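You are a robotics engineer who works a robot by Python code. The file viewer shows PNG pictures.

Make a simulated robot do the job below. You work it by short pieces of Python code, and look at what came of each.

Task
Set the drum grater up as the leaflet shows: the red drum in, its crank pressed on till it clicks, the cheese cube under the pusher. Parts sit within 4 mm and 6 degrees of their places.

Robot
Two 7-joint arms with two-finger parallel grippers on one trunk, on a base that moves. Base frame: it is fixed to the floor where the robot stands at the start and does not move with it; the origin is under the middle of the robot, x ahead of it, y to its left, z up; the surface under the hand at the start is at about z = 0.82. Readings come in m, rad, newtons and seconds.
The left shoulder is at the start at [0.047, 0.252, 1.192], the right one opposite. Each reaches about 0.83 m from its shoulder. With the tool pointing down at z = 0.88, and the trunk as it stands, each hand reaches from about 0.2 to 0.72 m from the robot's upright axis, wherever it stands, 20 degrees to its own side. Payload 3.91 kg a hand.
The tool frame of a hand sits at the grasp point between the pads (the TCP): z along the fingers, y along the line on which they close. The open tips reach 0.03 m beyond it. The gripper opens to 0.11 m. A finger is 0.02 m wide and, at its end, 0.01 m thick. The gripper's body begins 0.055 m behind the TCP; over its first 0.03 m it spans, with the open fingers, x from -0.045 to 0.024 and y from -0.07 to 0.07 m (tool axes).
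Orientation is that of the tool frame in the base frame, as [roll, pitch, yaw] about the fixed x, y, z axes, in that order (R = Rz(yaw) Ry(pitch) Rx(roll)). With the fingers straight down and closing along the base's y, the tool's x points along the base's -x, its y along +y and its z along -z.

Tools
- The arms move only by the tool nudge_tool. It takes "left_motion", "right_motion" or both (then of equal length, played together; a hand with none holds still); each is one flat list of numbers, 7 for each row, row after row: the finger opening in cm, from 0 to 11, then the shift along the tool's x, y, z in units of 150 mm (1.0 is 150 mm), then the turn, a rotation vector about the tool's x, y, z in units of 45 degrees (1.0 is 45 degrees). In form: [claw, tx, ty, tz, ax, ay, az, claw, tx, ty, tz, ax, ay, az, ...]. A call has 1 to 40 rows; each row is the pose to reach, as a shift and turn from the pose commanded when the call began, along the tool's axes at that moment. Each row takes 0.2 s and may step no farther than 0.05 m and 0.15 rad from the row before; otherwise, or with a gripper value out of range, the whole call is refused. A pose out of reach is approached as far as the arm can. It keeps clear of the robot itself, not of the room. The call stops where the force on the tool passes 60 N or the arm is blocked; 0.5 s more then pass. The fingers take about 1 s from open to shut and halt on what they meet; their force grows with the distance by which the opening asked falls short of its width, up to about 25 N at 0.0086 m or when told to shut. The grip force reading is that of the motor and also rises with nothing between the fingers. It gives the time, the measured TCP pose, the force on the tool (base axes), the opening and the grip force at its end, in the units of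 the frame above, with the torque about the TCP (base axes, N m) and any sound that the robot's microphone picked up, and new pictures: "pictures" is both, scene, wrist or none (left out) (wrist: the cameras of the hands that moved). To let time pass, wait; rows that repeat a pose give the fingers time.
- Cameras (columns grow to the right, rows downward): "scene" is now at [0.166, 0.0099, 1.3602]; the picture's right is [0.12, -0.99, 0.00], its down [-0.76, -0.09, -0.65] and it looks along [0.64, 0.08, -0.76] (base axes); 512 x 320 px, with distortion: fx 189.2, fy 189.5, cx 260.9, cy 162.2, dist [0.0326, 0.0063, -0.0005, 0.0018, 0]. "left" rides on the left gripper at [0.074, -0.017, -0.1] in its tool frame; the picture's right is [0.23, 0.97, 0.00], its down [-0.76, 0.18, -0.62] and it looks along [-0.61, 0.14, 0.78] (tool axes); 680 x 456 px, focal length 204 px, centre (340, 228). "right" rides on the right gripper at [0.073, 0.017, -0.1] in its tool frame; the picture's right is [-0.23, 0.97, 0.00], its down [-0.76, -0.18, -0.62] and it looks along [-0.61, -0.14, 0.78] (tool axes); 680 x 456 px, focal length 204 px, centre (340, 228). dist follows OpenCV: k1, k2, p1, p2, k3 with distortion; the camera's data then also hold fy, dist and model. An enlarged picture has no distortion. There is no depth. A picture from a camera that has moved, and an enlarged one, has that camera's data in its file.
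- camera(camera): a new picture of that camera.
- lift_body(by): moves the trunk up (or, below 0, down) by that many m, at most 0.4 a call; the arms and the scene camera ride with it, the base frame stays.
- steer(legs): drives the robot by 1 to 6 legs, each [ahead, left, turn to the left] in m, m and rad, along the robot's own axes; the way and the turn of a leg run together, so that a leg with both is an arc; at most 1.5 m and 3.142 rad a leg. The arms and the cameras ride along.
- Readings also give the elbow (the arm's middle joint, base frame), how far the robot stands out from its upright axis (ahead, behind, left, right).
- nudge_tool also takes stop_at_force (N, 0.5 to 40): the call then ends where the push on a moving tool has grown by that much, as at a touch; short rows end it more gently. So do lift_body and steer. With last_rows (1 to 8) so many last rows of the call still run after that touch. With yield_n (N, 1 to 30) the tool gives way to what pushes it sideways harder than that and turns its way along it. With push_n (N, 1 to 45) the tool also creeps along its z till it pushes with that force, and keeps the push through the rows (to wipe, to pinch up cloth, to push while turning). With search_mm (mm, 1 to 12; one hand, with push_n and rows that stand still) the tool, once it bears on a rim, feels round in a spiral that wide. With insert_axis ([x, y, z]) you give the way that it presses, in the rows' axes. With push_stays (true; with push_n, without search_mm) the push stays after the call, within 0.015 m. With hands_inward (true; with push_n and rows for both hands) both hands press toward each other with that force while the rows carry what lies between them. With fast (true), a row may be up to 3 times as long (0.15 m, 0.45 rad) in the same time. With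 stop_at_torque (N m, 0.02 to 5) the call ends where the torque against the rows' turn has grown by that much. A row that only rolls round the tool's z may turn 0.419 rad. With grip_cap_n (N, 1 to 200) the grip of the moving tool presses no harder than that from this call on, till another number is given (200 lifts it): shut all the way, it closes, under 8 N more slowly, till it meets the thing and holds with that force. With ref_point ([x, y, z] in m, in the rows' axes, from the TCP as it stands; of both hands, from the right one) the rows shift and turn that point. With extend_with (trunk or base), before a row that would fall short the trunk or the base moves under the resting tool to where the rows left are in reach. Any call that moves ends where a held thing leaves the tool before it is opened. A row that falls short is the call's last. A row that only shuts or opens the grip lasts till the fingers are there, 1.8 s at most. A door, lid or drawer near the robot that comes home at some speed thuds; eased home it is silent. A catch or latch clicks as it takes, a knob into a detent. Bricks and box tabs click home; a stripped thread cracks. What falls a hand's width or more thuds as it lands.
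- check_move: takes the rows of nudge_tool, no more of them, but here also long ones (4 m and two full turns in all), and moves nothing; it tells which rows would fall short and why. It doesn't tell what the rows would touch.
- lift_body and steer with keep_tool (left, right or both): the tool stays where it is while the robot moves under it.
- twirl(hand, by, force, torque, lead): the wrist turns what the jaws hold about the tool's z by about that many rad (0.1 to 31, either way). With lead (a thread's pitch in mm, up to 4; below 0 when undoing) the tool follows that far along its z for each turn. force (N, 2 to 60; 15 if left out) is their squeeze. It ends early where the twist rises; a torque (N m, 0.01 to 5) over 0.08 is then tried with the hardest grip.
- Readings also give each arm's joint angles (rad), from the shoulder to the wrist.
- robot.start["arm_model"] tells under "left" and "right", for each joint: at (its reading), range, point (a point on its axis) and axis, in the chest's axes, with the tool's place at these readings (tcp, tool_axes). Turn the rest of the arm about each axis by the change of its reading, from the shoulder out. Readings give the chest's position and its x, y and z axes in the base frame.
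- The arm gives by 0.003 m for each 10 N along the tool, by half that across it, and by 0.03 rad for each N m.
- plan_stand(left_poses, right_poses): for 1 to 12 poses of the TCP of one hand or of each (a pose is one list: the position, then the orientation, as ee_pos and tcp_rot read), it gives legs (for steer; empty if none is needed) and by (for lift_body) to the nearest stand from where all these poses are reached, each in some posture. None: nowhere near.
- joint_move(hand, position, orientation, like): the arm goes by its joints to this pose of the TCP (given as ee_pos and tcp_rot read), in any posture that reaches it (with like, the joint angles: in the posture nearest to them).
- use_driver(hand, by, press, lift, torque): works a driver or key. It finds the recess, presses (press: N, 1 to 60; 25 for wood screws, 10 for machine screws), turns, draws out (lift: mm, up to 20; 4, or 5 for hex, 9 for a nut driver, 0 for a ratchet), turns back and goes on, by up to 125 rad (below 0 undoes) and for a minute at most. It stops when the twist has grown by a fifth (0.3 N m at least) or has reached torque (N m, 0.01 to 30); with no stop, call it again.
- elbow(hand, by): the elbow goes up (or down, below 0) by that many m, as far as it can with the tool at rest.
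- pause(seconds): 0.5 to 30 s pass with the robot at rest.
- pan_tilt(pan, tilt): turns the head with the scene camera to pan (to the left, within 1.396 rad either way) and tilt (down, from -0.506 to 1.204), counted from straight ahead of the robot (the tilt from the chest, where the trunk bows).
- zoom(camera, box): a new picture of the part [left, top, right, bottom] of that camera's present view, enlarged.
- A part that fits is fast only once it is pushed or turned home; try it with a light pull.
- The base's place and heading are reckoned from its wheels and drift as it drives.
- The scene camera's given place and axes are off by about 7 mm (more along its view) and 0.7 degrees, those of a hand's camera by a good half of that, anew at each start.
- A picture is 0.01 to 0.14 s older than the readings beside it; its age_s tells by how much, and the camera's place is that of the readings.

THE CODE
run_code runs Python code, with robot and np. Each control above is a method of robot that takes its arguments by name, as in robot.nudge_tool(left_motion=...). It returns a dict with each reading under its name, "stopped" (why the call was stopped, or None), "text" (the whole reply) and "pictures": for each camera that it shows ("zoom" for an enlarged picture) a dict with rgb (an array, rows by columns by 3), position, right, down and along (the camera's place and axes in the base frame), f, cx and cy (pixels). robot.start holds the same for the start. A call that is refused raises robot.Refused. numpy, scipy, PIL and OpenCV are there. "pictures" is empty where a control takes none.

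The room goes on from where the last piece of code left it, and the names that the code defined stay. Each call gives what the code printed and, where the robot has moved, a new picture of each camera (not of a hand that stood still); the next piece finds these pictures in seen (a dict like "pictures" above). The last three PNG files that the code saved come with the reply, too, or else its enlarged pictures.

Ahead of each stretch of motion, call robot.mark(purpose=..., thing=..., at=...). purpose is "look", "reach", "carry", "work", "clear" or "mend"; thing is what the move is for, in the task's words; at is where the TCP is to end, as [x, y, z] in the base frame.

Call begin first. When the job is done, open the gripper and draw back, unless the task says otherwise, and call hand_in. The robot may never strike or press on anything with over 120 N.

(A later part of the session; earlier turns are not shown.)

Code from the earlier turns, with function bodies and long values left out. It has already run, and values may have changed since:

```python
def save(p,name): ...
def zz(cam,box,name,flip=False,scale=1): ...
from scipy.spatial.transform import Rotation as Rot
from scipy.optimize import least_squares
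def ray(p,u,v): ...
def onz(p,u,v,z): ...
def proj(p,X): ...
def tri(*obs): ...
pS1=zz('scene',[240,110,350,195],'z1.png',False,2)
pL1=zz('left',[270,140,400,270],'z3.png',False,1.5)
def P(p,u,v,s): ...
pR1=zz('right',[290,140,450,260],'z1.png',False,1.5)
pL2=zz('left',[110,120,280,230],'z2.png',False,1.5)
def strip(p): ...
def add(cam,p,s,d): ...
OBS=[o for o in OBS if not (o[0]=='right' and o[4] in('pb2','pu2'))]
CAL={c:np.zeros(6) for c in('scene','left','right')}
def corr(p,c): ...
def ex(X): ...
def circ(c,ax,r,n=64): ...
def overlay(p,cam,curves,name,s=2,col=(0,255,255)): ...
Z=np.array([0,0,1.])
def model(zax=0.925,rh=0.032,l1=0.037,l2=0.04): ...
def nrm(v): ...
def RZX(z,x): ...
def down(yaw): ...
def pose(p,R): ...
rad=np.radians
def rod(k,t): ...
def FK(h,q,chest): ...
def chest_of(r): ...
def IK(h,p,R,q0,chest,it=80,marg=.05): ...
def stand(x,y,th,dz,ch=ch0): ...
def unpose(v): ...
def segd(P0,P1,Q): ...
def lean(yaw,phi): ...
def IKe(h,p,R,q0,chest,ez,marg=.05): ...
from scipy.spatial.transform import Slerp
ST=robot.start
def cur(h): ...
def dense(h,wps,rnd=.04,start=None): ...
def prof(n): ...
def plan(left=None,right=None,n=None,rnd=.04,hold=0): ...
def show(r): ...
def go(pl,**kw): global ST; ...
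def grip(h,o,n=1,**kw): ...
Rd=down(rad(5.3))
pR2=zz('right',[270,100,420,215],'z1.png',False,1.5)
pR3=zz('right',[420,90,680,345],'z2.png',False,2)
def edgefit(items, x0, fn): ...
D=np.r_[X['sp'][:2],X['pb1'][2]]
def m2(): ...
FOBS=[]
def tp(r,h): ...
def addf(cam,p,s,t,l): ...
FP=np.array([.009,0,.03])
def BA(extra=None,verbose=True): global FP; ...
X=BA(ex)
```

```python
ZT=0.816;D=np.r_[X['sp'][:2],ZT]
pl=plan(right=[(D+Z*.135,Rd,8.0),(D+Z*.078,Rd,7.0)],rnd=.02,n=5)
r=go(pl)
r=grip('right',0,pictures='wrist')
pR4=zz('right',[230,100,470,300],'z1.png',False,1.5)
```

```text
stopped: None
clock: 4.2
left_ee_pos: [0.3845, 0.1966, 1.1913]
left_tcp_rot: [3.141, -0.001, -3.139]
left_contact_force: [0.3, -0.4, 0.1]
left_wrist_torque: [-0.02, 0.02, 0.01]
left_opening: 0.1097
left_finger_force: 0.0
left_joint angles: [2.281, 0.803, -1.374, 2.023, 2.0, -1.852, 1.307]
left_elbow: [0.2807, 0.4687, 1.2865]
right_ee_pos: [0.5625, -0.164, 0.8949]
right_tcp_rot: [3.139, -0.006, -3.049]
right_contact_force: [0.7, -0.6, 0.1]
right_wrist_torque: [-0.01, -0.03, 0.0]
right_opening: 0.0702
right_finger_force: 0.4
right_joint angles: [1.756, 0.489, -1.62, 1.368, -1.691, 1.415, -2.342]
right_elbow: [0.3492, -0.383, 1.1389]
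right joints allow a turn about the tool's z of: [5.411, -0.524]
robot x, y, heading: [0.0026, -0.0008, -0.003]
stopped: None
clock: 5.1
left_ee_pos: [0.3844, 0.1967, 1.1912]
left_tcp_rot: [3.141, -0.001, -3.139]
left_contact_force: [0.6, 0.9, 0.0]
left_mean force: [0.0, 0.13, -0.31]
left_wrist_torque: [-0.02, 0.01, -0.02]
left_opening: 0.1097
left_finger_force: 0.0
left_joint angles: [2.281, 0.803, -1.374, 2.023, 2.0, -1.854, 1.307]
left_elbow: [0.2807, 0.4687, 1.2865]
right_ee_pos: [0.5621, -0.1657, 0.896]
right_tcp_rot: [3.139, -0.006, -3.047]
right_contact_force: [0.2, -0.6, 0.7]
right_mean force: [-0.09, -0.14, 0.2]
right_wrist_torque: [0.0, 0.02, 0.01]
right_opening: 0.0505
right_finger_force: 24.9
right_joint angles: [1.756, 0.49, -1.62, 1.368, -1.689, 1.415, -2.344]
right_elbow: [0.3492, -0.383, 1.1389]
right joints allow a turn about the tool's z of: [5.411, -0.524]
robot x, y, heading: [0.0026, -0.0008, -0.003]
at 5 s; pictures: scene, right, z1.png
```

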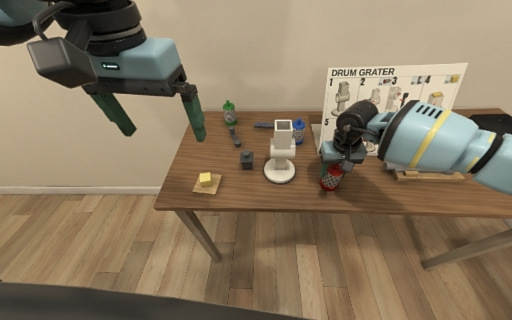

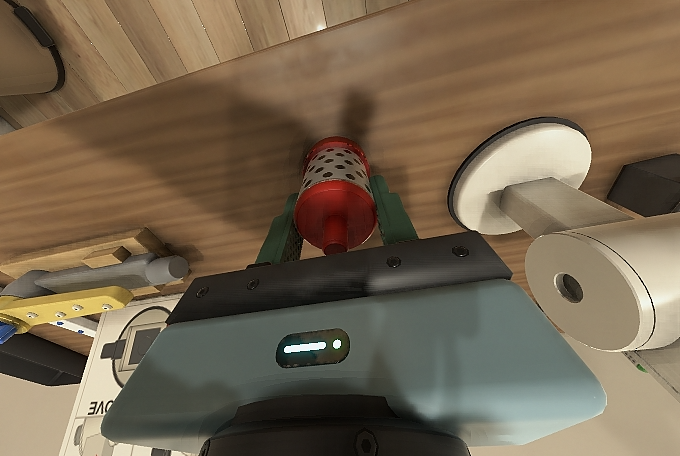

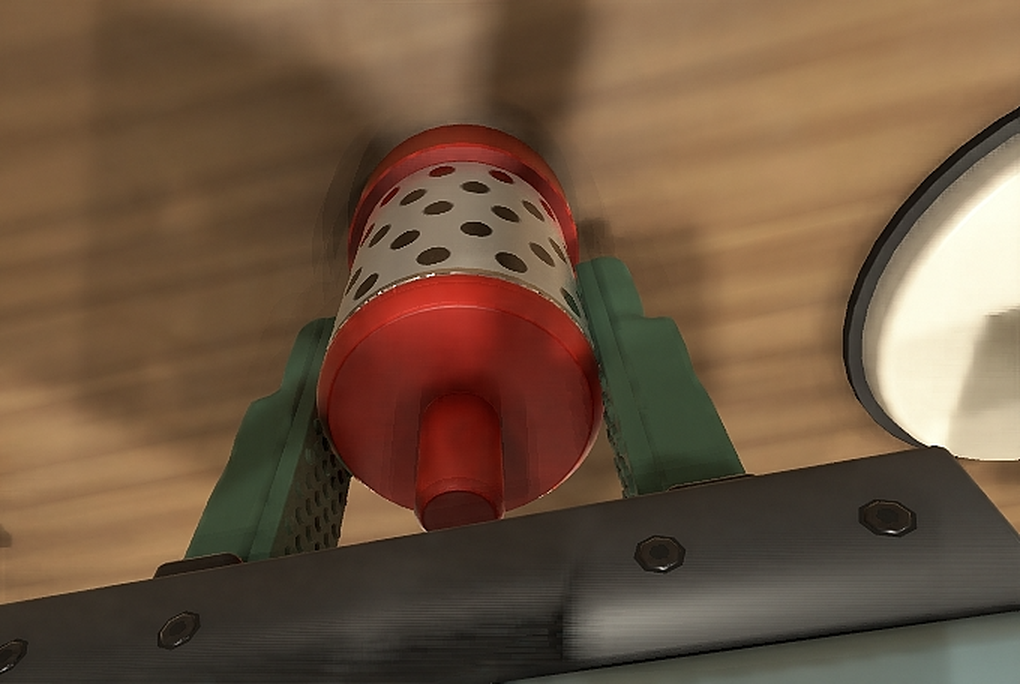

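```python
pR5=zz('right',[500,190,680,370],'z1.png',False,2)
a=nrm(np.r_[(X['ch1']-X['ch2']+X['cb1']-X['cb2'])[:2],0]);fw=np.cross(a,Z);print(a)
pG,RG=cur('right');dB=RG.T@(D-pG);print('collar end in right tool',dB)
C=np.array([.42,.05,1.10]);RH=RZX(a,-fw);pH=C-RH@dB
PH=rad(17);RL=RZX(-a*np.cos(PH)-Z*np.sin(PH),Z)
def Ltcp(Cc,R=None): 
    R=RL if R is None else R
    return Cc+R@(RL.T@(-.006*a-.0237*RL[:,2]))
def mix(R0,R1,t): return Slerp([0,1],Rot.from_matrix([R0,R1]))(t).as_matrix()
pl=plan(right=[(pG+Z*.06-fw*.005,RG),(np.array([.47,-.135,1.05]),mix(RG,RH,.45)),(pH,RH)],left=[(Ltcp(C)+a*.055,RL,7.6)],rnd=.06)
print(len(pl[0]['left_motion'])//7,robot.check_move(**pl[0])['text'])
def sim(pl,step=4):
    ch=chest_of(ST)
    for h,L in pl[1].items():
        q=np.array(ST[h+'_joint angles'])
        for i,(p,R) in enumerate(L):
            q,er,pts=IK(h,p,R,q,ch)
            if i%step==0 or i==len(L)-1: print(h,i,round(er,3),p.round(3),q.round(2),'elb',pts[3].round(2),'wr',pts[5].round(2))
sim(pl)
```

```text
[-0.0872  0.9962  0.    ]
collar end in right tool [0.0011 0.0005 0.08  ]
19 every row is in reach
left 0 0.0 [0.385 0.195 1.189] [ 2.27  0.8  -1.38  2.01  2.01 -1.84  1.33] elb [0.28 0.47 1.28] wr [0.39 0.2  1.38]
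left 4 0.0 [0.392 0.178 1.171] [ 2.17  0.86 -1.38  1.94  2.15 -1.66  1.54] elb [0.28 0.49 1.25] wr [0.43 0.23 1.35]
left 8 0.0 [0.398 0.161 1.151] [ 2.05  0.95 -1.38  1.94  2.27 -1.41  1.74] elb [0.26 0.51 1.22] wr [0.44 0.27 1.3 ]
left 12 0.0 [0.405 0.143 1.131] [ 1.91  1.05 -1.39  2.01  2.37 -1.08  1.91] elb [0.24 0.53 1.19] wr [0.44 0.3  1.24]
left 16 0.0 [0.412 0.126 1.112] [ 1.76  1.14 -1.42  2.12  2.44 -0.67  2.06] elb [0.21 0.54 1.17] wr [0.41 0.3  1.18]
left 18 0.0 [0.414 0.121 1.107] [ 1.72  1.15 -1.43  2.15  2.46 -0.57  2.09] elb [0.21 0.54 1.16] wr [0.4  0.3  1.16]
right 0 0.0 [ 0.561 -0.166  0.91 ] [ 1.78  0.5  -1.61  1.38 -1.68  1.44 -2.34] elb [ 0.35 -0.38  1.14] wr [ 0.56 -0.17  1.1 ]
right 4 0.0 [ 0.526 -0.155  0.989] [ 1.82  0.66 -1.46  1.6  -1.49  1.43 -2.31] elb [ 0.33 -0.43  1.16] wr [ 0.53 -0.2   1.17]
right 8 0.0 [ 0.477 -0.137  1.043] [ 1.71  0.84 -1.28  1.81 -1.24  1.24 -2.33] elb [ 0.29 -0.48  1.15] wr [ 0.49 -0.25  1.19]
right 12 0.0 [ 0.453 -0.091  1.071] [ 1.53  0.86 -1.14  1.89 -1.02  0.97 -2.45] elb [ 0.27 -0.49  1.11] wr [ 0.47 -0.26  1.16]
right 16 0.0 [ 0.433 -0.041  1.094] [ 1.29  0.77 -0.99  1.94 -0.81  0.75 -2.67] elb [ 0.26 -0.47  1.05] wr [ 0.45 -0.23  1.11]
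right 18 0.0 [ 0.428 -0.03   1.1  ] [ 1.22  0.73 -0.95  1.94 -0.77  0.71 -2.73] elb [ 0.26 -0.46  1.03] wr [ 0.44 -0.22  1.1 ]
at 5 s; pictures: scene, z1.png
```

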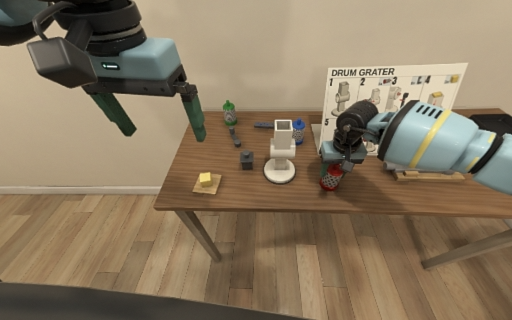

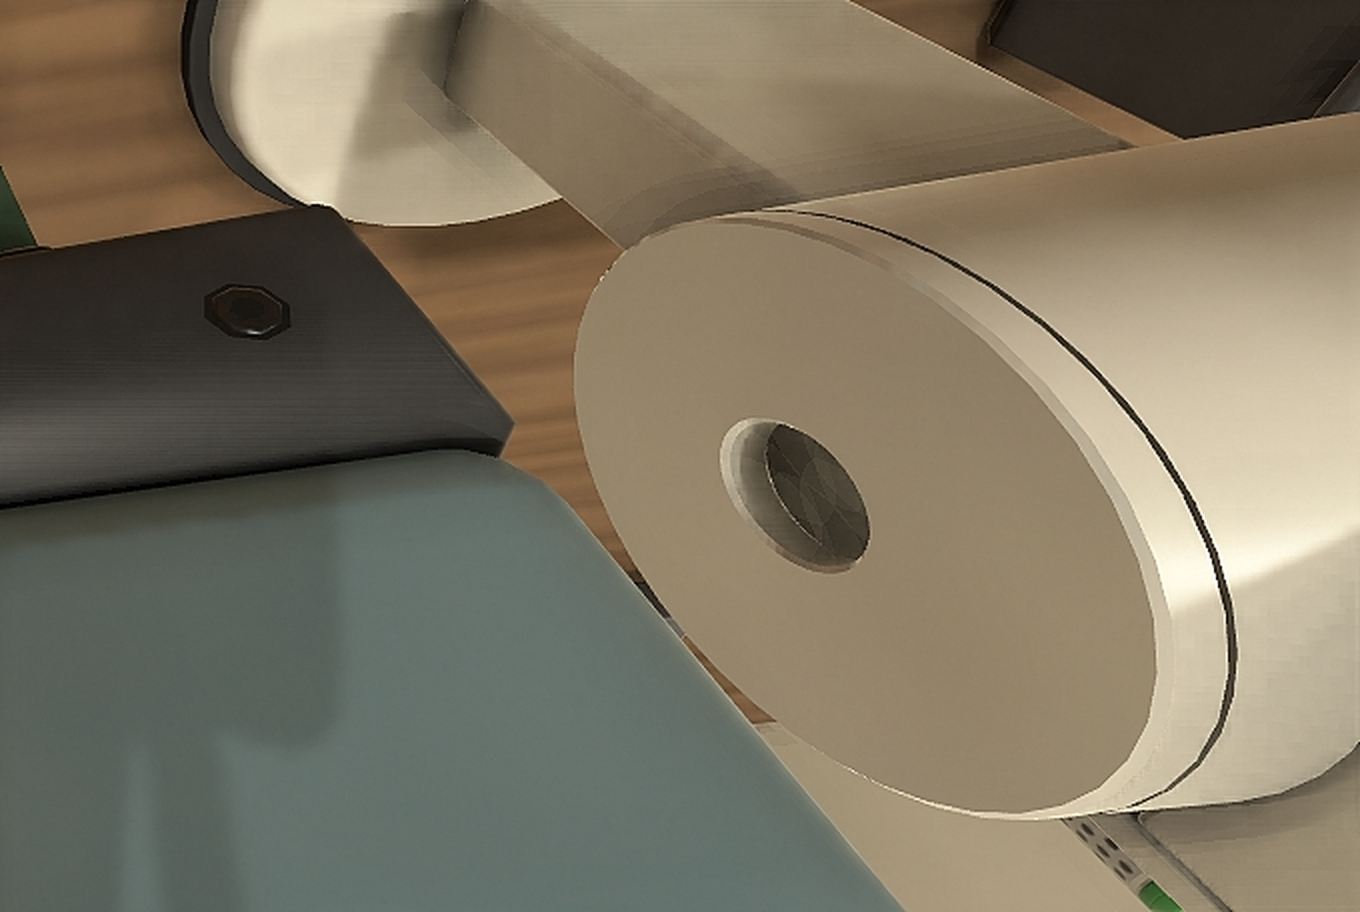

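```python
robot.mark(purpose='carry',thing='red drum',at=list(map(float,pH)))
r=go(pl)
pL3=zz('left',[230,90,470,290],'z1.png',False,1.5)
pR6=zz('right',[230,60,470,260],'z2.png',False,1.5)
```

```text
stopped: None
clock: 9.5
left_ee_pos: [0.4151, 0.1207, 1.1067]
left_tcp_rot: [3.136, -1.276, -1.479]
left_contact_force: [-1.3, -0.3, 0.5]
left_wrist_torque: [0.01, -0.02, -0.03]
left_opening: 0.076
left_finger_force: 0.1
left_joint angles: [1.703, 1.152, -1.4, 2.155, 2.447, -0.576, 2.1]
left_elbow: [0.2063, 0.5479, 1.1586]
right_ee_pos: [0.4284, -0.0286, 1.0973]
right_tcp_rot: [1.575, 0.002, -3.055]
right_contact_force: [-0.1, -0.1, -1.6]
right_wrist_torque: [-0.02, -0.02, 0.0]
right_opening: 0.0505
right_finger_force: 24.8
right_joint angles: [1.223, 0.73, -0.956, 1.948, -0.775, 0.705, -2.73]
right_elbow: [0.2614, -0.4555, 1.0334]
left joints allow a turn about the tool's z of: [5.585, -1.222]
right joints allow a turn about the tool's z of: [6.283, -0.524]
robot x, y, heading: [0.0026, -0.0008, -0.003]
at 10 s; pictures: scene, right, left, z1.png, z2.png
```

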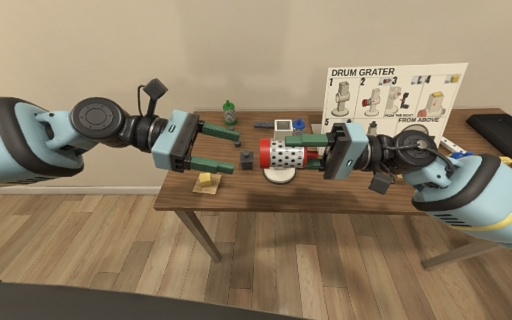

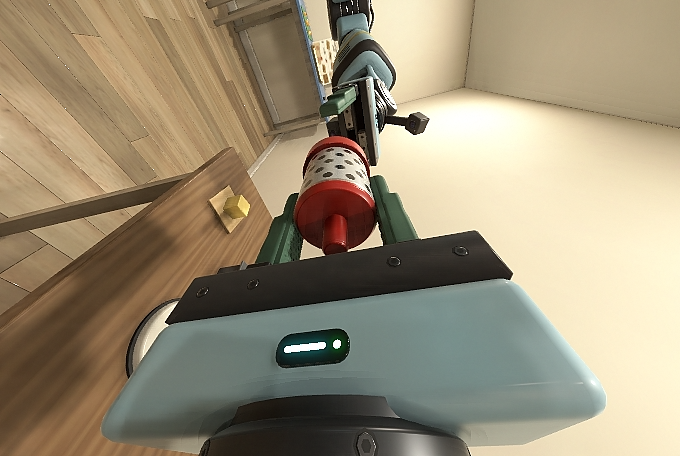

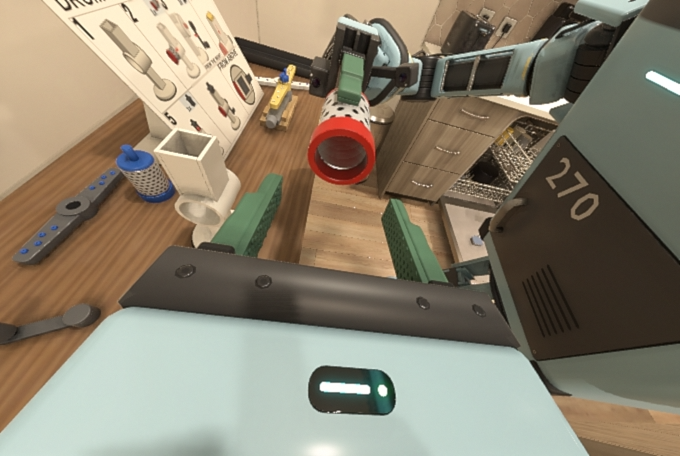

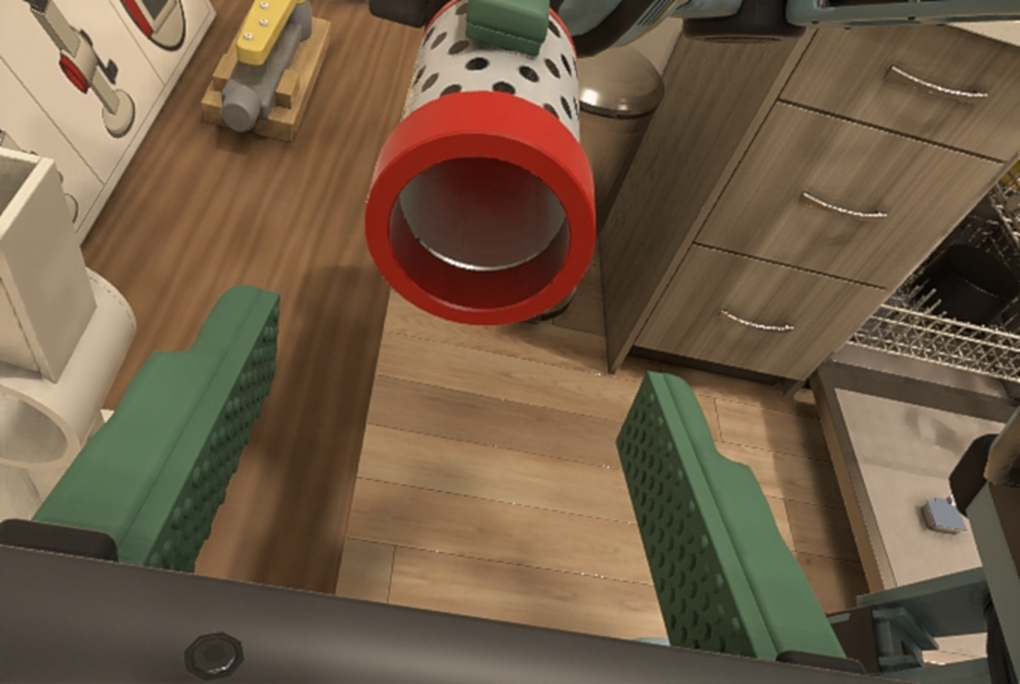

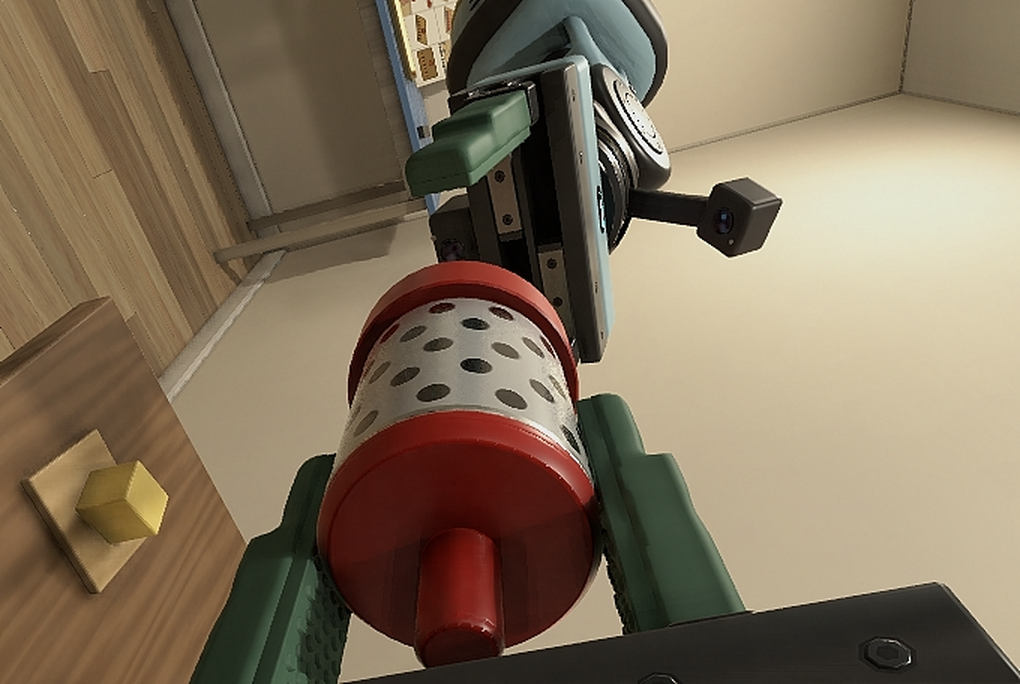

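```python
pL4=zz('left',[110,115,270,255],'z1.png',False,2)
pL5=zz('left',[0,280,120,360],'z2.png',False,1.5)
pS4=zz('scene',[205,115,335,195],'z3.png',False,2.5)
addf('left',pL3,1.5,tp(ST,'left'),[(279,294,1,-1),(647,372,1,1),(616,442,-1,1)])
```

```text
at 10 s; pictures: z1.png, z2.png, z3.png
```

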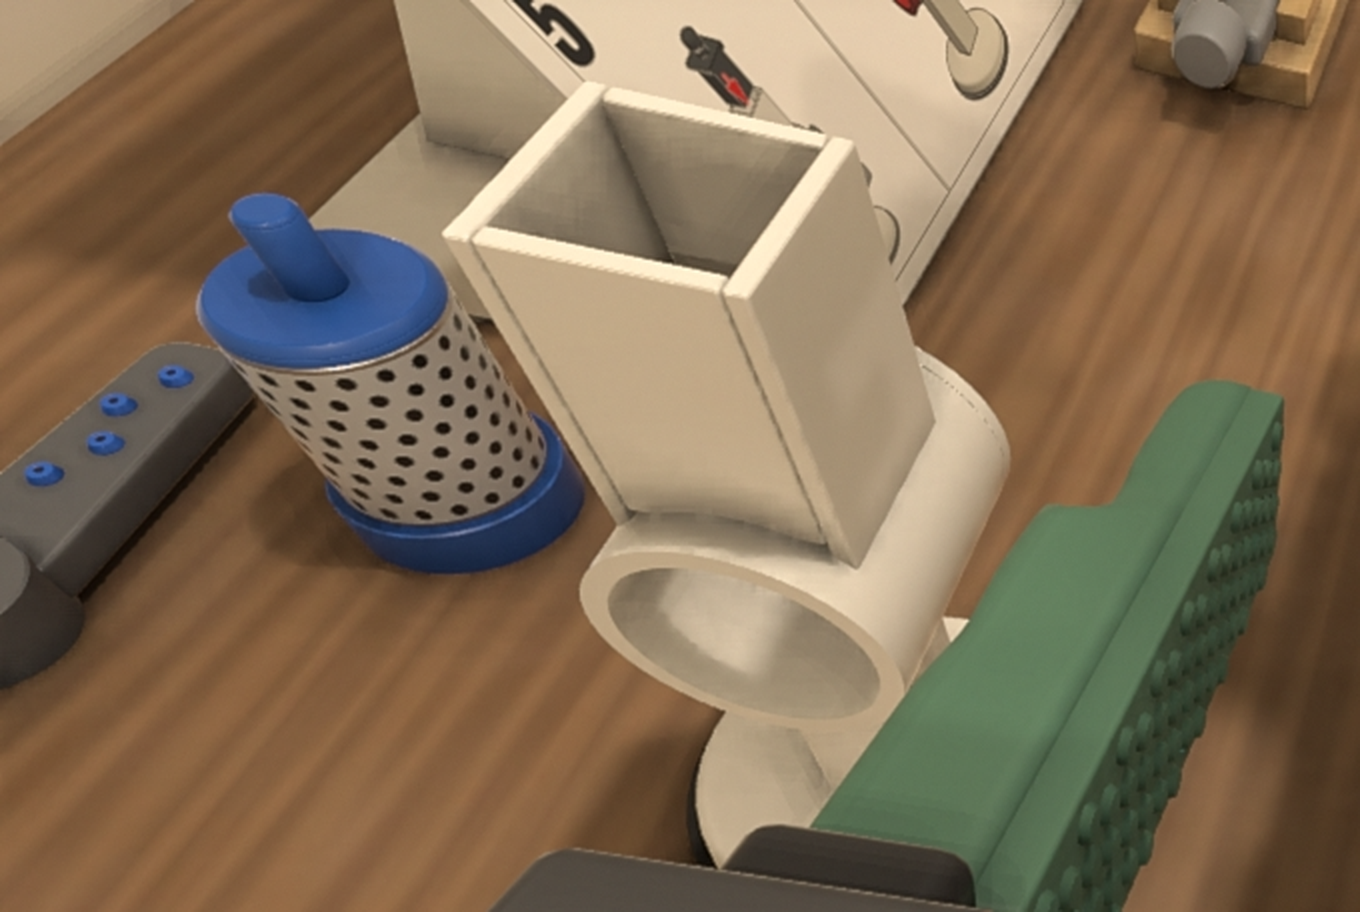

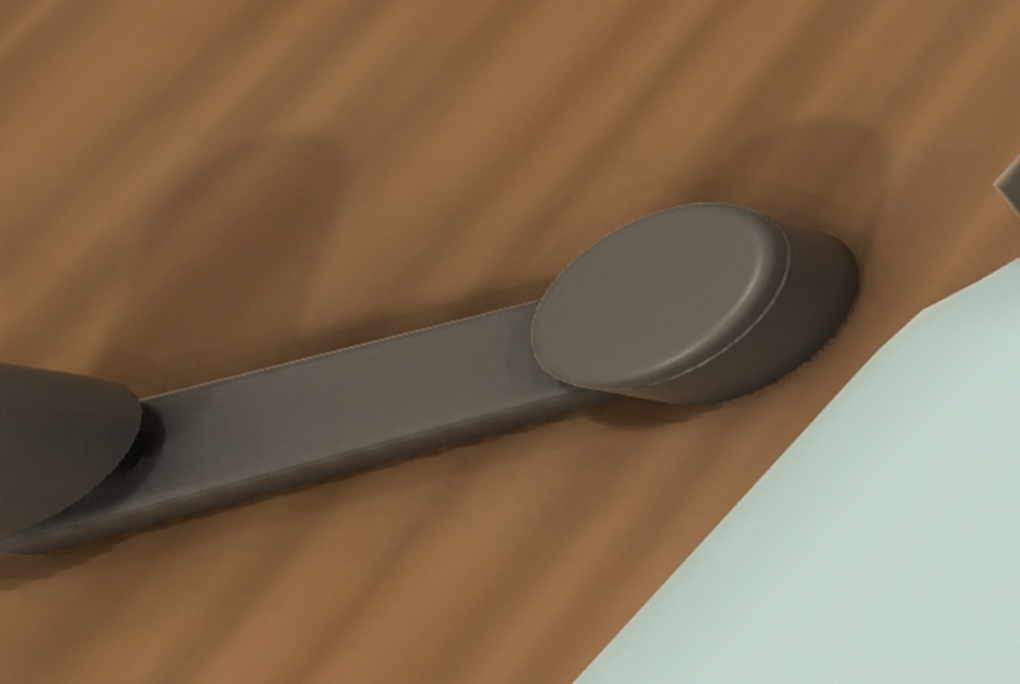

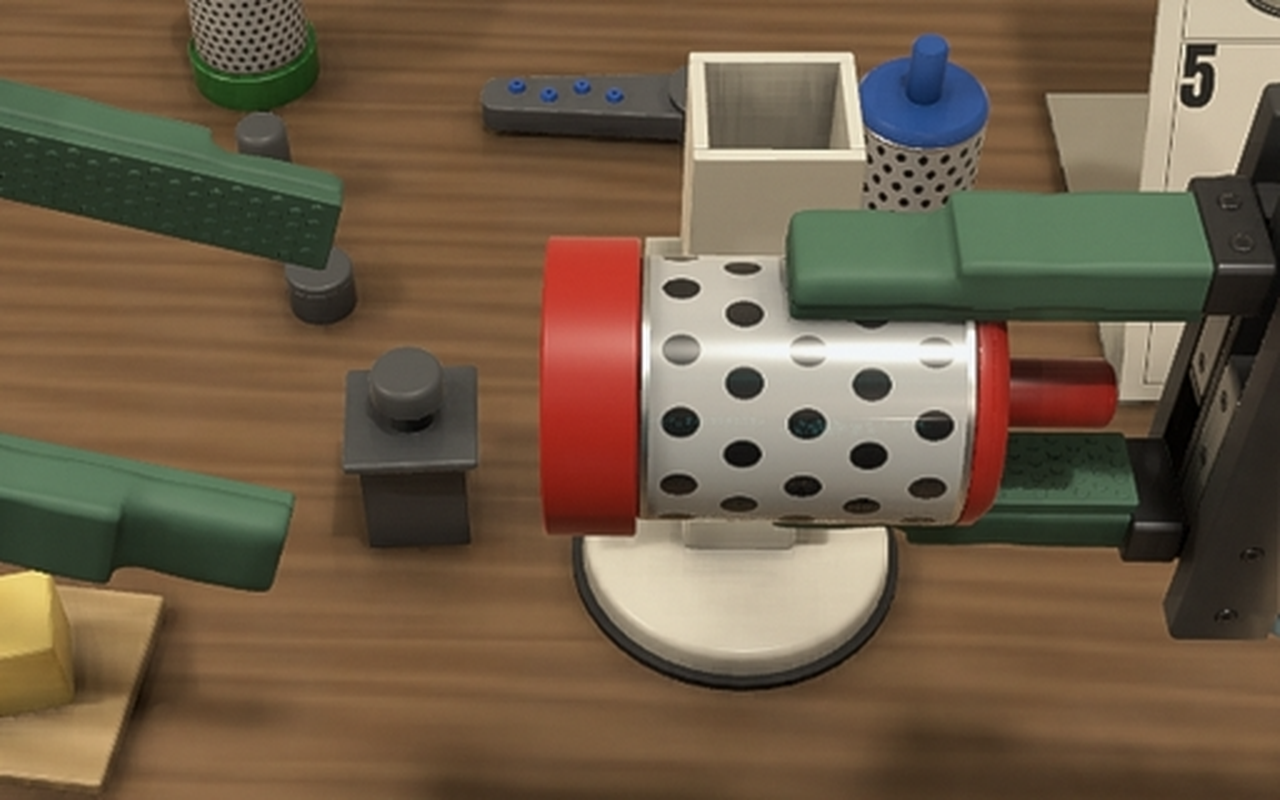

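```python
add('left',pL4,2,dict(ch1=(749,297),ch2=(854,144),ch3=(588,83),ch4=(445,235),cb1=(861,566),cb2=(935,421),bsp=(263,211),d1=(42,468),d2=(104,438),d3=(117,401),d4=(175,372)))
add('scene',pS4,2.5,dict(ch1=(686,158),ch2=(865,158),ch3=(853,53),ch4=(690,53),bsp=(931,45),d1=(517,84),d2=(548,92),d3=(582,84),d4=(614,93)))
OBS=[o for o in OBS if not(o[0]=='scene' and o[4] in('ch1','ch2','ch3') and o[1]['f']==pS1['f'])]
add('left',pL1,1.5,dict(d1=(234,637),d2=(209,629),d4=(161,624)))
addf('left',pS4,2.5,tp(ST,'left'),[]) 
t=tp(ST,'left')
FOBS.append(('scene',strip(pS4),(339+.5)/2.5-.5,(207+.5)/2.5-.5,t,1,-1));FOBS.append(('scene',strip(pS4),(326+.5)/2.5-.5,(268+.5)/2.5-.5,t,-1,-1));FOBS.append(('scene',strip(pS4),(294+.5)/2.5-.5,(494+.5)/2.5-.5,t,1,1))
X=BA(ex)
Gc=(X['ch1']+X['ch2']+X['ch3']+X['ch4'])/4
a=nrm(np.r_[(X['ch1']-X['ch2']+X['cb1']-X['cb2']+X['ch4']-X['ch3'])[:2],0]);fw=np.cross(a,Z);print(Gc,a)
def hous(x):
    cx,cy,cz,yaw,L,ro,ri,rh=x;aa=np.array([-np.sin(yaw),np.cos(yaw),0]);M=np.array([cx,cy,cz])
    return [circ(M,aa,ro,128),circ(M,aa,ri,128),circ(M-aa*L,aa,ro-.001,128),circ(M-aa*L,aa,rh,128)]
items=[('left',pL4,2,1,[(608,598),(650,568),(740,580),(820,616),(880,686),(850,716),(780,712),(690,682),(630,640)]),
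('left',pL4,2,0,[(582,595),(600,640),(660,684),(720,710),(620,555)]),
('right',pR5,2,3,[(720,458),(755,418),(820,440),(870,535),(830,574),(760,541)]),
('right',pR5,2,2,[(574,370),(600,285),(730,222),(900,275),(1080,440),(1157,650),(1110,785),(1010,812),(600,500)]),
('right',pR3,2,3,[(697,430),(716,405),(746,447),(728,474)]),
('right',pR3,2,2,[(646,410),(725,305),(826,450),(765,568)]),
('scene',pS1,2,0,[(329,216),(329,290),(329,360)])]
xh,res=edgefit(items,[Gc[0]-.003,Gc[1]+.035,.93,.09,.075,.032,.027,.008],hous);print(xh,res)
overlay(pL4,'left',hous(xh),'z1.png',2)
pR_,RR_=cur('right');Cn=pR_+RR_@dB;print('expected collar end',Cn,RR_[:,2])
def drum(Cc,d,rc=.029,lc=.018):
    return [circ(Cc,d,rc,128),circ(Cc+d*lc,d,rc,128),circ(Cc+d*.082,d,.0258),circ(Cc+d*.108,d,.007),circ(Cc,d,.022)]
overlay(pL3,'left',drum(Cn,-RR_[:,2]),'z2.png',1.5);overlay(pS4,'scene',drum(Cn,-RR_[:,2]),'z3.png',2.5)
```

```text
{'scene': array([-0.0068, -0.0077, -0.0063,  0.0052, -0.0023,  0.006 ]), 'left': array([ 0.0029,  0.0002, -0.0029, -0.0025, -0.0001, -0.0021]), 'right': array([ 0.0035,  0.0047, -0.0081,  0.0029,  0.0032,  0.0045])} [0.0094 0.0002 0.0251]
b1 [0.475  0.286  0.8282] [('s', 0.5), ('l', 0.4)]
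b2 [0.4737 0.2074 0.8283] [('s', 0.2), ('l', 0.1)]
b3 [0.552  0.2061 0.8284] [('s', 0.5), ('l', 0.4)]
bsp [ 0.7783 -0.0567  0.9222] [('l', 0.5), ('s', 1.3)]
c1 [0.4941 0.2577 0.8598] [('s', 0.7), ('l', 0.5)]
c2 [0.5046 0.2242 0.8598] [('s', 1.7), ('l', 0.9)]
c3 [0.5368 0.2363 0.8603] [('s', 1.4), ('l', 0.9)]
c4 [0.5259 0.2688 0.8607] [('s', 1.5), ('l', 0.8)]
cb1 [0.5751 0.0262 0.9547] [('s', 1.5), ('r', 1.4), ('r', 0.8), ('l', 1.1)]
cb2 [ 0.58   -0.0202  0.9547] [('s', 2.2), ('r', 2.8), ('r', 1.4), ('l', 1.8)]
ch1 [0.5757 0.0267 1.0274] [('r', 1.2), ('l', 0.6), ('s', 3.8)]
ch2 [ 0.5808 -0.0208  1.027 ] [('r', 1.2), ('l', 0.4), ('s', 1.6)]
ch3 [ 0.6271 -0.0149  1.0286] [('r', 0.2), ('l', 1.0), ('s', 2.2)]
ch4 [0.6234 0.0316 1.0274] [('l', 0.3), ('s', 0.8)]
co1 [0.5862 0.0208 0.84  ] [('s', 1.1), ('r', 0.2), ('r', 1.1)]
co2 [ 0.5898 -0.0167  0.8407] [('s', 2.1), ('r', 0.7), ('r', 0.6)]
d1 [0.6524 0.0876 1.0135] [('l', 1.7), ('s', 24.4), ('l', 93.3)]
d2 [0.653  0.078  1.0106] [('l', 1.6), ('s', 24.3), ('l', 92.2)]
d3 [0.6621 0.0673 1.0062] [('l', 0.7), ('s', 22.5)]
d4 [0.6617 0.0578 1.0043] [('l', 1.6), ('s', 23.0), ('l', 91.3)]
hub [0.7119 0.1799 0.843 ] [('s', 0.3), ('l', 0.2)]
knob [0.7652 0.2134 0.8691] [('s', 0.1), ('l', 0.1)]
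lf [ 0.6854 -0.1418  0.8296] [('s', 1.4), ('r', 2.3), ('l', 0.8), ('r', 1.3)]
pb1 [0.587  0.1362 0.8239] [('s', 1.2), ('l', 0.6), ('r', 0.4)]
pb2 [0.5933 0.0992 0.8236] [('s', 1.6), ('l', 0.4), ('r', 0.4)]
pu1 [0.5817 0.1406 0.874 ] [('s', 1.7), ('l', 1.7), ('r', 0.5)]
pu2 [0.5884 0.0944 0.8744] [('s', 1.3), ('l', 0.7)]
puk [0.6012 0.1212 0.9027] [('s', 0.3), ('l', 0.2)]
sp [ 0.5578 -0.1646  0.9347] [('s', 1.5), ('r', 2.4), ('l', 0.8), ('r', 0.6)]
fingers [ 0.1 -4.3 -0.8 -3.1 -0.6 -2.7  0.7  0.3 -1.5  1.7 -1.4 -4.2  2.5 -0.8 -3.2  0.6  6.5  2.4  1.8  2.   1.7  1.3 -0.4  0.6 -2.2  1.4 -0.1 -2.2]
[0.6018 0.0056 1.0276] [-0.0972  0.9953  0.    ]
[0.5976 0.0419 0.9335 0.0908 0.0765 0.0327 0.0271 0.0087] [ 1.5  0.8 -0.3 -0.4 -0.3 -0.3 -2.8 -0.9  0.1 -2.6  5.1  3.8  1.5 -3.2  0.3  1.2 -1.8  0.5 -0.3 -1.5  1.2  3.   0.4 -0.9 -2.3  2.  -3.5  2.4 -0.5
 -3.4  0.6  3.4  0.7 -1.6 -2.9  4.3  0.9  3.9  3.9  6.2]
expected collar end [0.4204 0.051  1.0974] [-0.0865  0.9962 -0.0042]
at 10 s; pictures: z1.png, z2.png, z3.png
```

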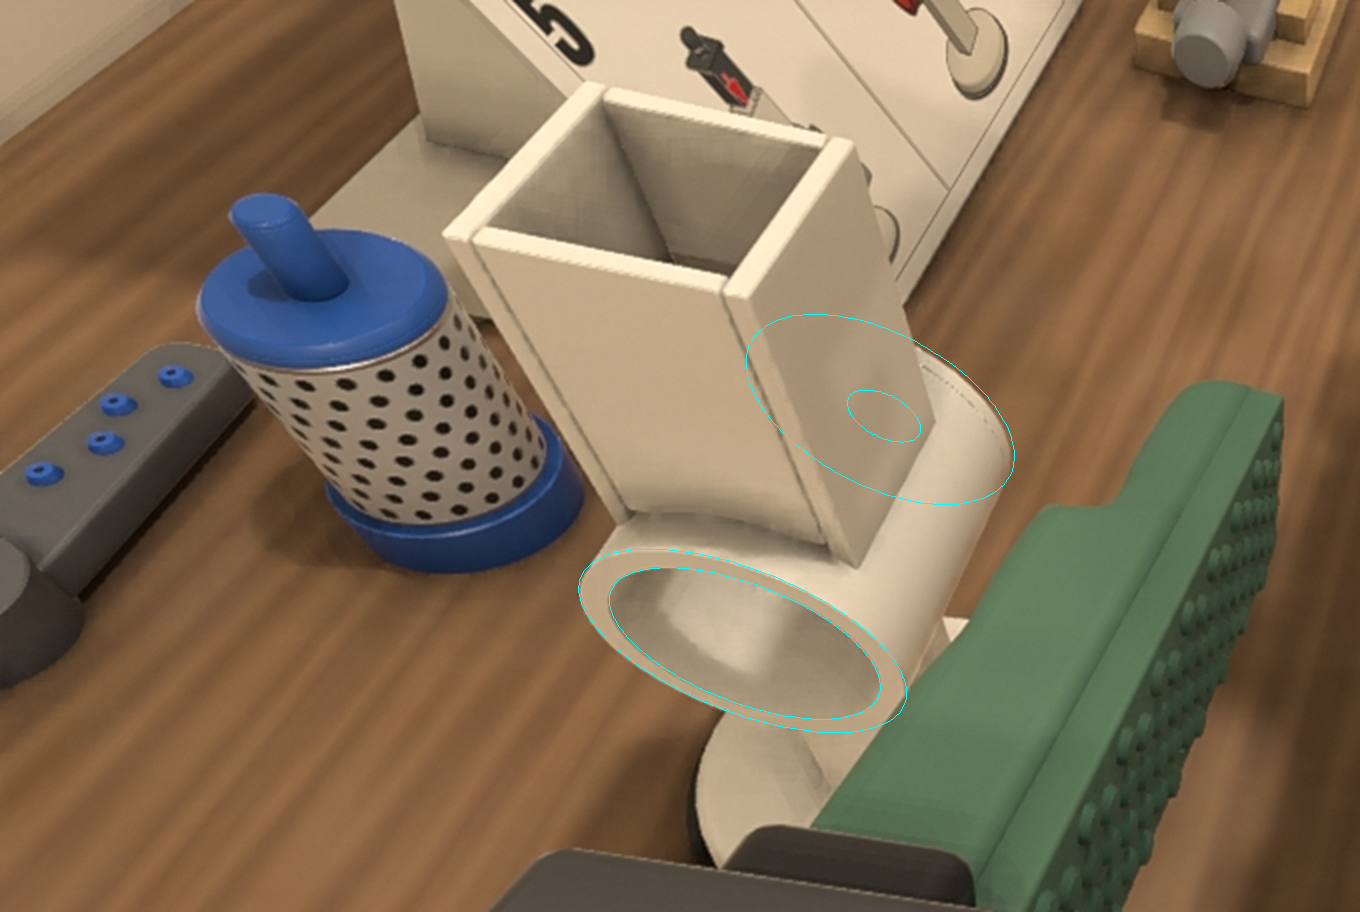

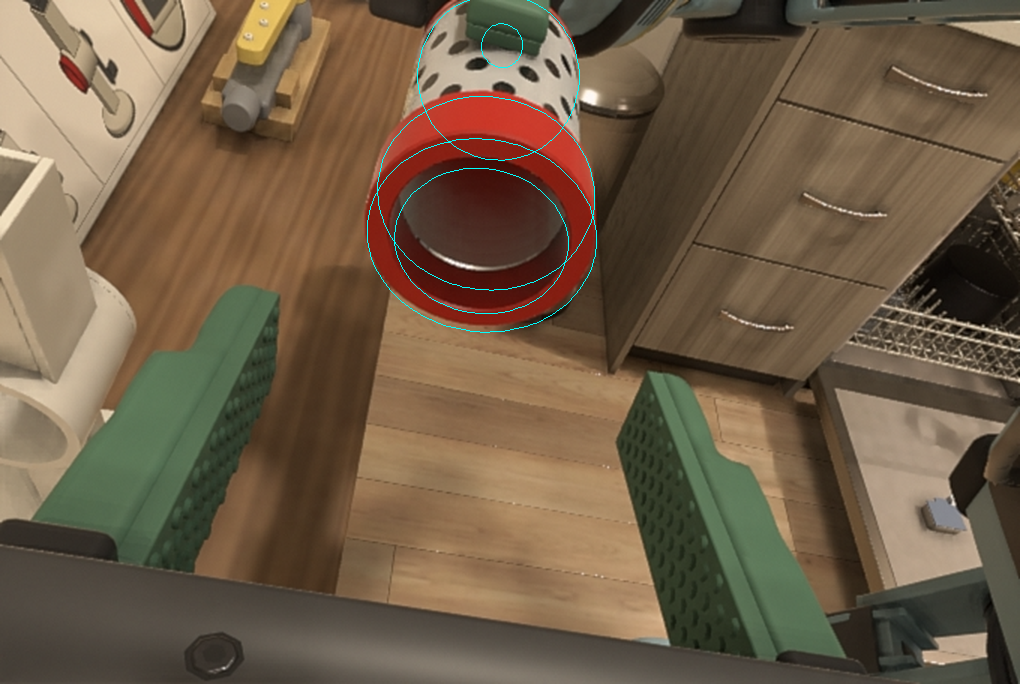

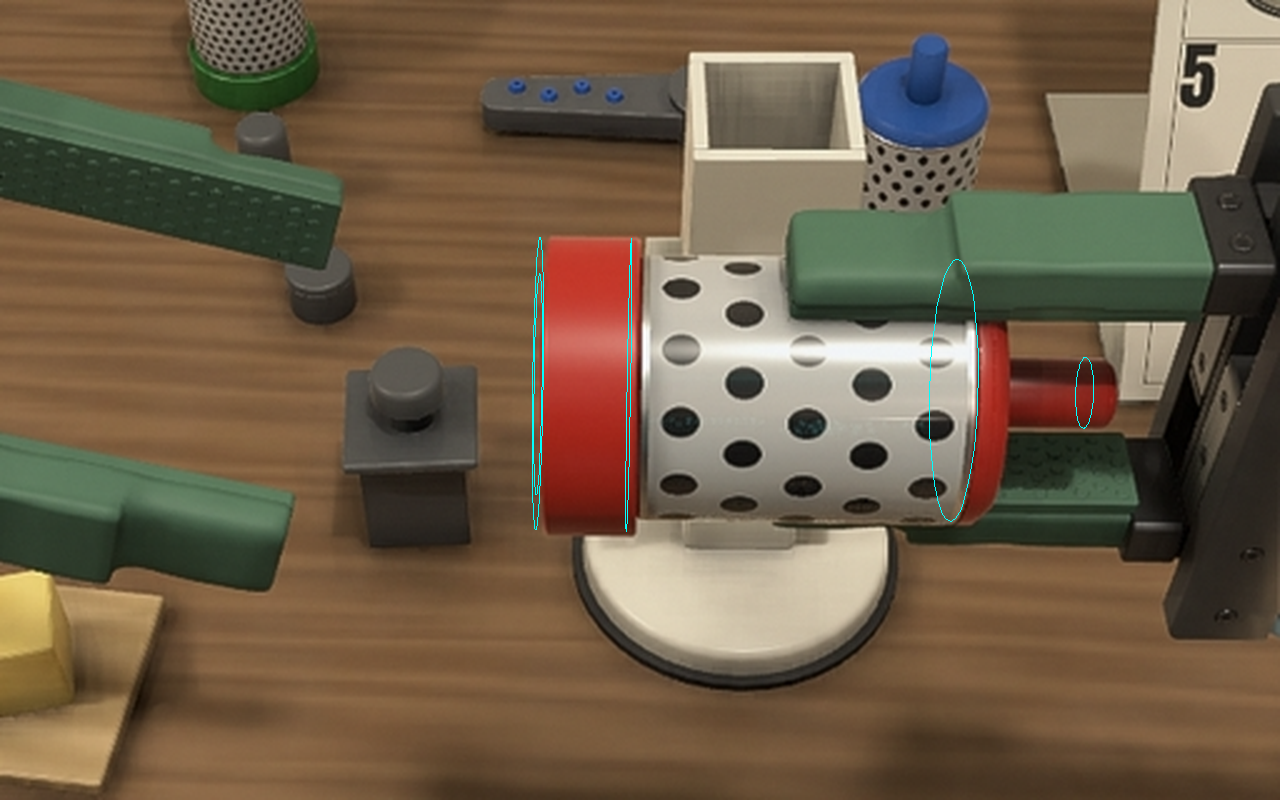

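```python
OBS=[o for o in OBS if not(o[4] in('d1','d2','d3','d4') and o[1]['f']==pL4['f'] and o[0]=='left' and o[1]['cx']==pL4['cx'])]
X=BA(ex)
Gc=(X['ch1']+X['ch2']+X['ch3']+X['ch4'])/4
a=nrm(np.r_[(X['ch1']-X['ch2']+X['cb1']-X['cb2']+X['ch4']-X['ch3'])[:2],0]);fw=np.cross(a,Z);print(Gc,a)
xh,res=edgefit(items,[Gc[0]-.003,Gc[1]+.035,.93,.09,.075,.032,.027,.008],hous);print(xh,res)
overlay(pL3,'left',drum(Cn,-RR_[:,2]),'z2.png',1.5);overlay(pS4,'scene',drum(Cn,-RR_[:,2]),'z3.png',2.5)
```

```text
{'scene': array([-0.0005, -0.0079, -0.005 ,  0.0015, -0.0122,  0.0078]), 'left': array([ 0.0022, -0.0019, -0.0004, -0.0037,  0.0054, -0.0012]), 'right': array([ 0.0031,  0.0035, -0.0077,  0.0037,  0.0029,  0.0038])} [0.0095 0.0003 0.0279]
b1 [0.4763 0.2889 0.8217] [('s', 0.5), ('l', 0.3)]
b2 [0.4751 0.2096 0.8217] [('s', 0.1), ('l', 0.1)]
b3 [0.5539 0.2085 0.8218] [('s', 0.4), ('l', 0.2)]
bsp [ 0.7686 -0.0549  0.9265] [('l', 0.0), ('s', 0.0)]
c1 [0.4954 0.2601 0.8539] [('s', 1.0), ('l', 0.7)]
c2 [0.5061 0.2264 0.8539] [('s', 1.8), ('l', 0.9)]
c3 [0.5384 0.2387 0.8544] [('s', 1.1), ('l', 0.7)]
c4 [0.5275 0.2714 0.8548] [('s', 1.5), ('l', 0.8)]
cb1 [0.5733 0.0245 0.9545] [('s', 0.0), ('r', 1.1), ('r', 0.5), ('l', 0.8)]
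cb2 [ 0.5781 -0.0217  0.9546] [('s', 0.7), ('r', 0.8), ('r', 0.5), ('l', 0.6)]
ch1 [0.5732 0.0255 1.0281] [('r', 0.6), ('l', 0.4), ('s', 3.6)]
ch2 [ 0.5782 -0.0217  1.0276] [('r', 0.8), ('l', 0.4), ('s', 0.4)]
ch3 [ 0.6249 -0.0169  1.028 ] [('r', 0.2), ('l', 0.2), ('s', 0.5)]
ch4 [0.62   0.0303 1.0282] [('l', 0.1), ('s', 0.3)]
co1 [0.5854 0.0208 0.8379] [('s', 1.4), ('r', 0.2), ('r', 0.8)]
co2 [ 0.5891 -0.0167  0.8386] [('s', 1.4), ('r', 0.4), ('r', 0.5)]
d1 [0.842  0.1172 0.8375] [('s', 0.4), ('l', 0.3)]
d2 [0.8354 0.1022 0.8397] [('s', 0.6), ('l', 0.5)]
d4 [0.8399 0.073  0.8378] [('s', 0.5), ('l', 0.4)]
hub [0.7156 0.1826 0.8358] [('s', 0.3), ('l', 0.2)]
knob [0.7692 0.2163 0.8624] [('s', 0.1), ('l', 0.1)]
lf [ 0.6894 -0.1419  0.8215] [('s', 1.2), ('r', 0.7), ('l', 0.1), ('r', 0.8)]
pb1 [0.5871 0.1384 0.8203] [('s', 0.3), ('l', 0.1), ('r', 0.1)]
pb2 [0.5934 0.1013 0.8199] [('s', 0.4), ('l', 0.4), ('r', 0.5)]
pu1 [0.5815 0.1425 0.871 ] [('s', 0.7), ('l', 1.4), ('r', 0.6)]
pu2 [0.5887 0.0961 0.871 ] [('s', 0.1), ('l', 0.1)]
puk [0.6048 0.1226 0.895 ] [('s', 0.1), ('l', 0.1)]
sp [ 0.5601 -0.1651  0.9275] [('s', 0.5), ('r', 0.2), ('l', 0.5), ('r', 0.2)]
fingers [ 0.1 -4.  -1.1 -2.6 -2.6 -2.9 -1.4  0.7 -2.   1.8 -1.8 -4.8  2.9 -0.9  1.2 -0.5  5.5  2.4  1.9  2.2  1.5  1.7 -0.3 -0.7 -1.8  0.1 -0.8 -2.9]
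[0.5991 0.0043 1.028 ] [-0.1037  0.9946  0.    ]
[0.596  0.0391 0.933  0.0877 0.0752 0.0323 0.0269 0.0086] [ 1.1  1.7  0.7  0.6  0.2 -0.8 -3.6 -1.8 -0.9 -2.2  4.7  3.2  1.  -1.5  0.   0.4 -2.   0.9  0.3 -1.1  0.9  2.1 -0.3 -0.8 -1.7  2.6 -3.2  2.9 -0.1
 -2.1  2.   1.8 -0.7 -0.6 -2.1  2.4 -1.2  0.9 -1.   1. ]
at 10 s; pictures: z2.png, z3.png
```

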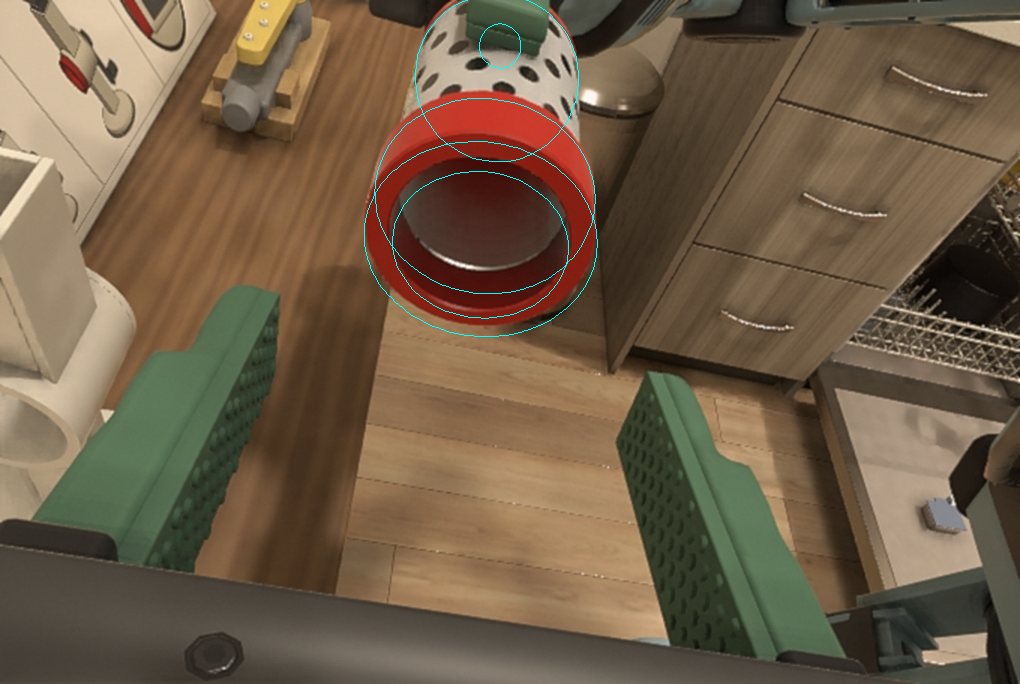

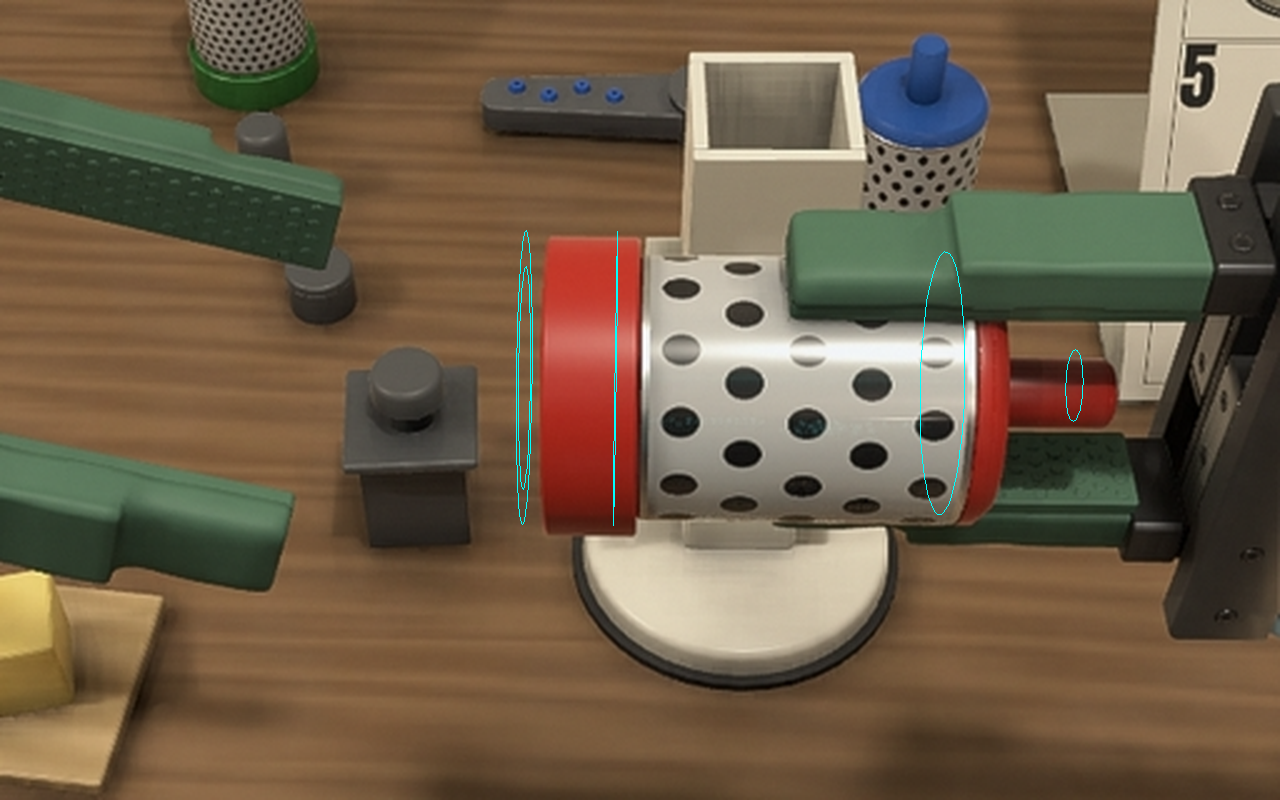

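```python
ZT=.820;dB=np.array([.001,0,.076]);Cn=pR_+RR_@dB;ah=RR_[:,2]
def cf(x): return [circ(x[:3],ah,.029,128),circ(x[:3],ah,x[3],128),circ(x[:3]-ah*x[4],ah,.029,128)]
xc,res=edgefit([('left',pL3,1.5,0,[(365,222),(420,305),(490,324),(570,285),(597,225),(480,133)]),('left',pL3,1.5,1,[(389,228),(480,157),(570,232),(485,309)]),('left',pL3,1.5,2,[(485,91),(430,101),(550,113)])],np.r_[Cn,.022,.018],cf)
print(Cn,xc,res)
print(tp(ST,'left')[0],Ltcp(C)+np.array([-.0872,.9962,0])*.055)
```

```text
[0.4208 0.047  1.097 ] [0.4213 0.0447 1.0961 0.0231 0.0177] [ 1.6 -1.7  0.1 -3.1  3.9 -1.8  0.6 -1.1  0.3  0.4 -0.5  0.8 -0.2]
[0.4151 0.1207 1.1067] [0.4138 0.1214 1.1069]
at 10 s; pictures: none, as the robot has not moved
```

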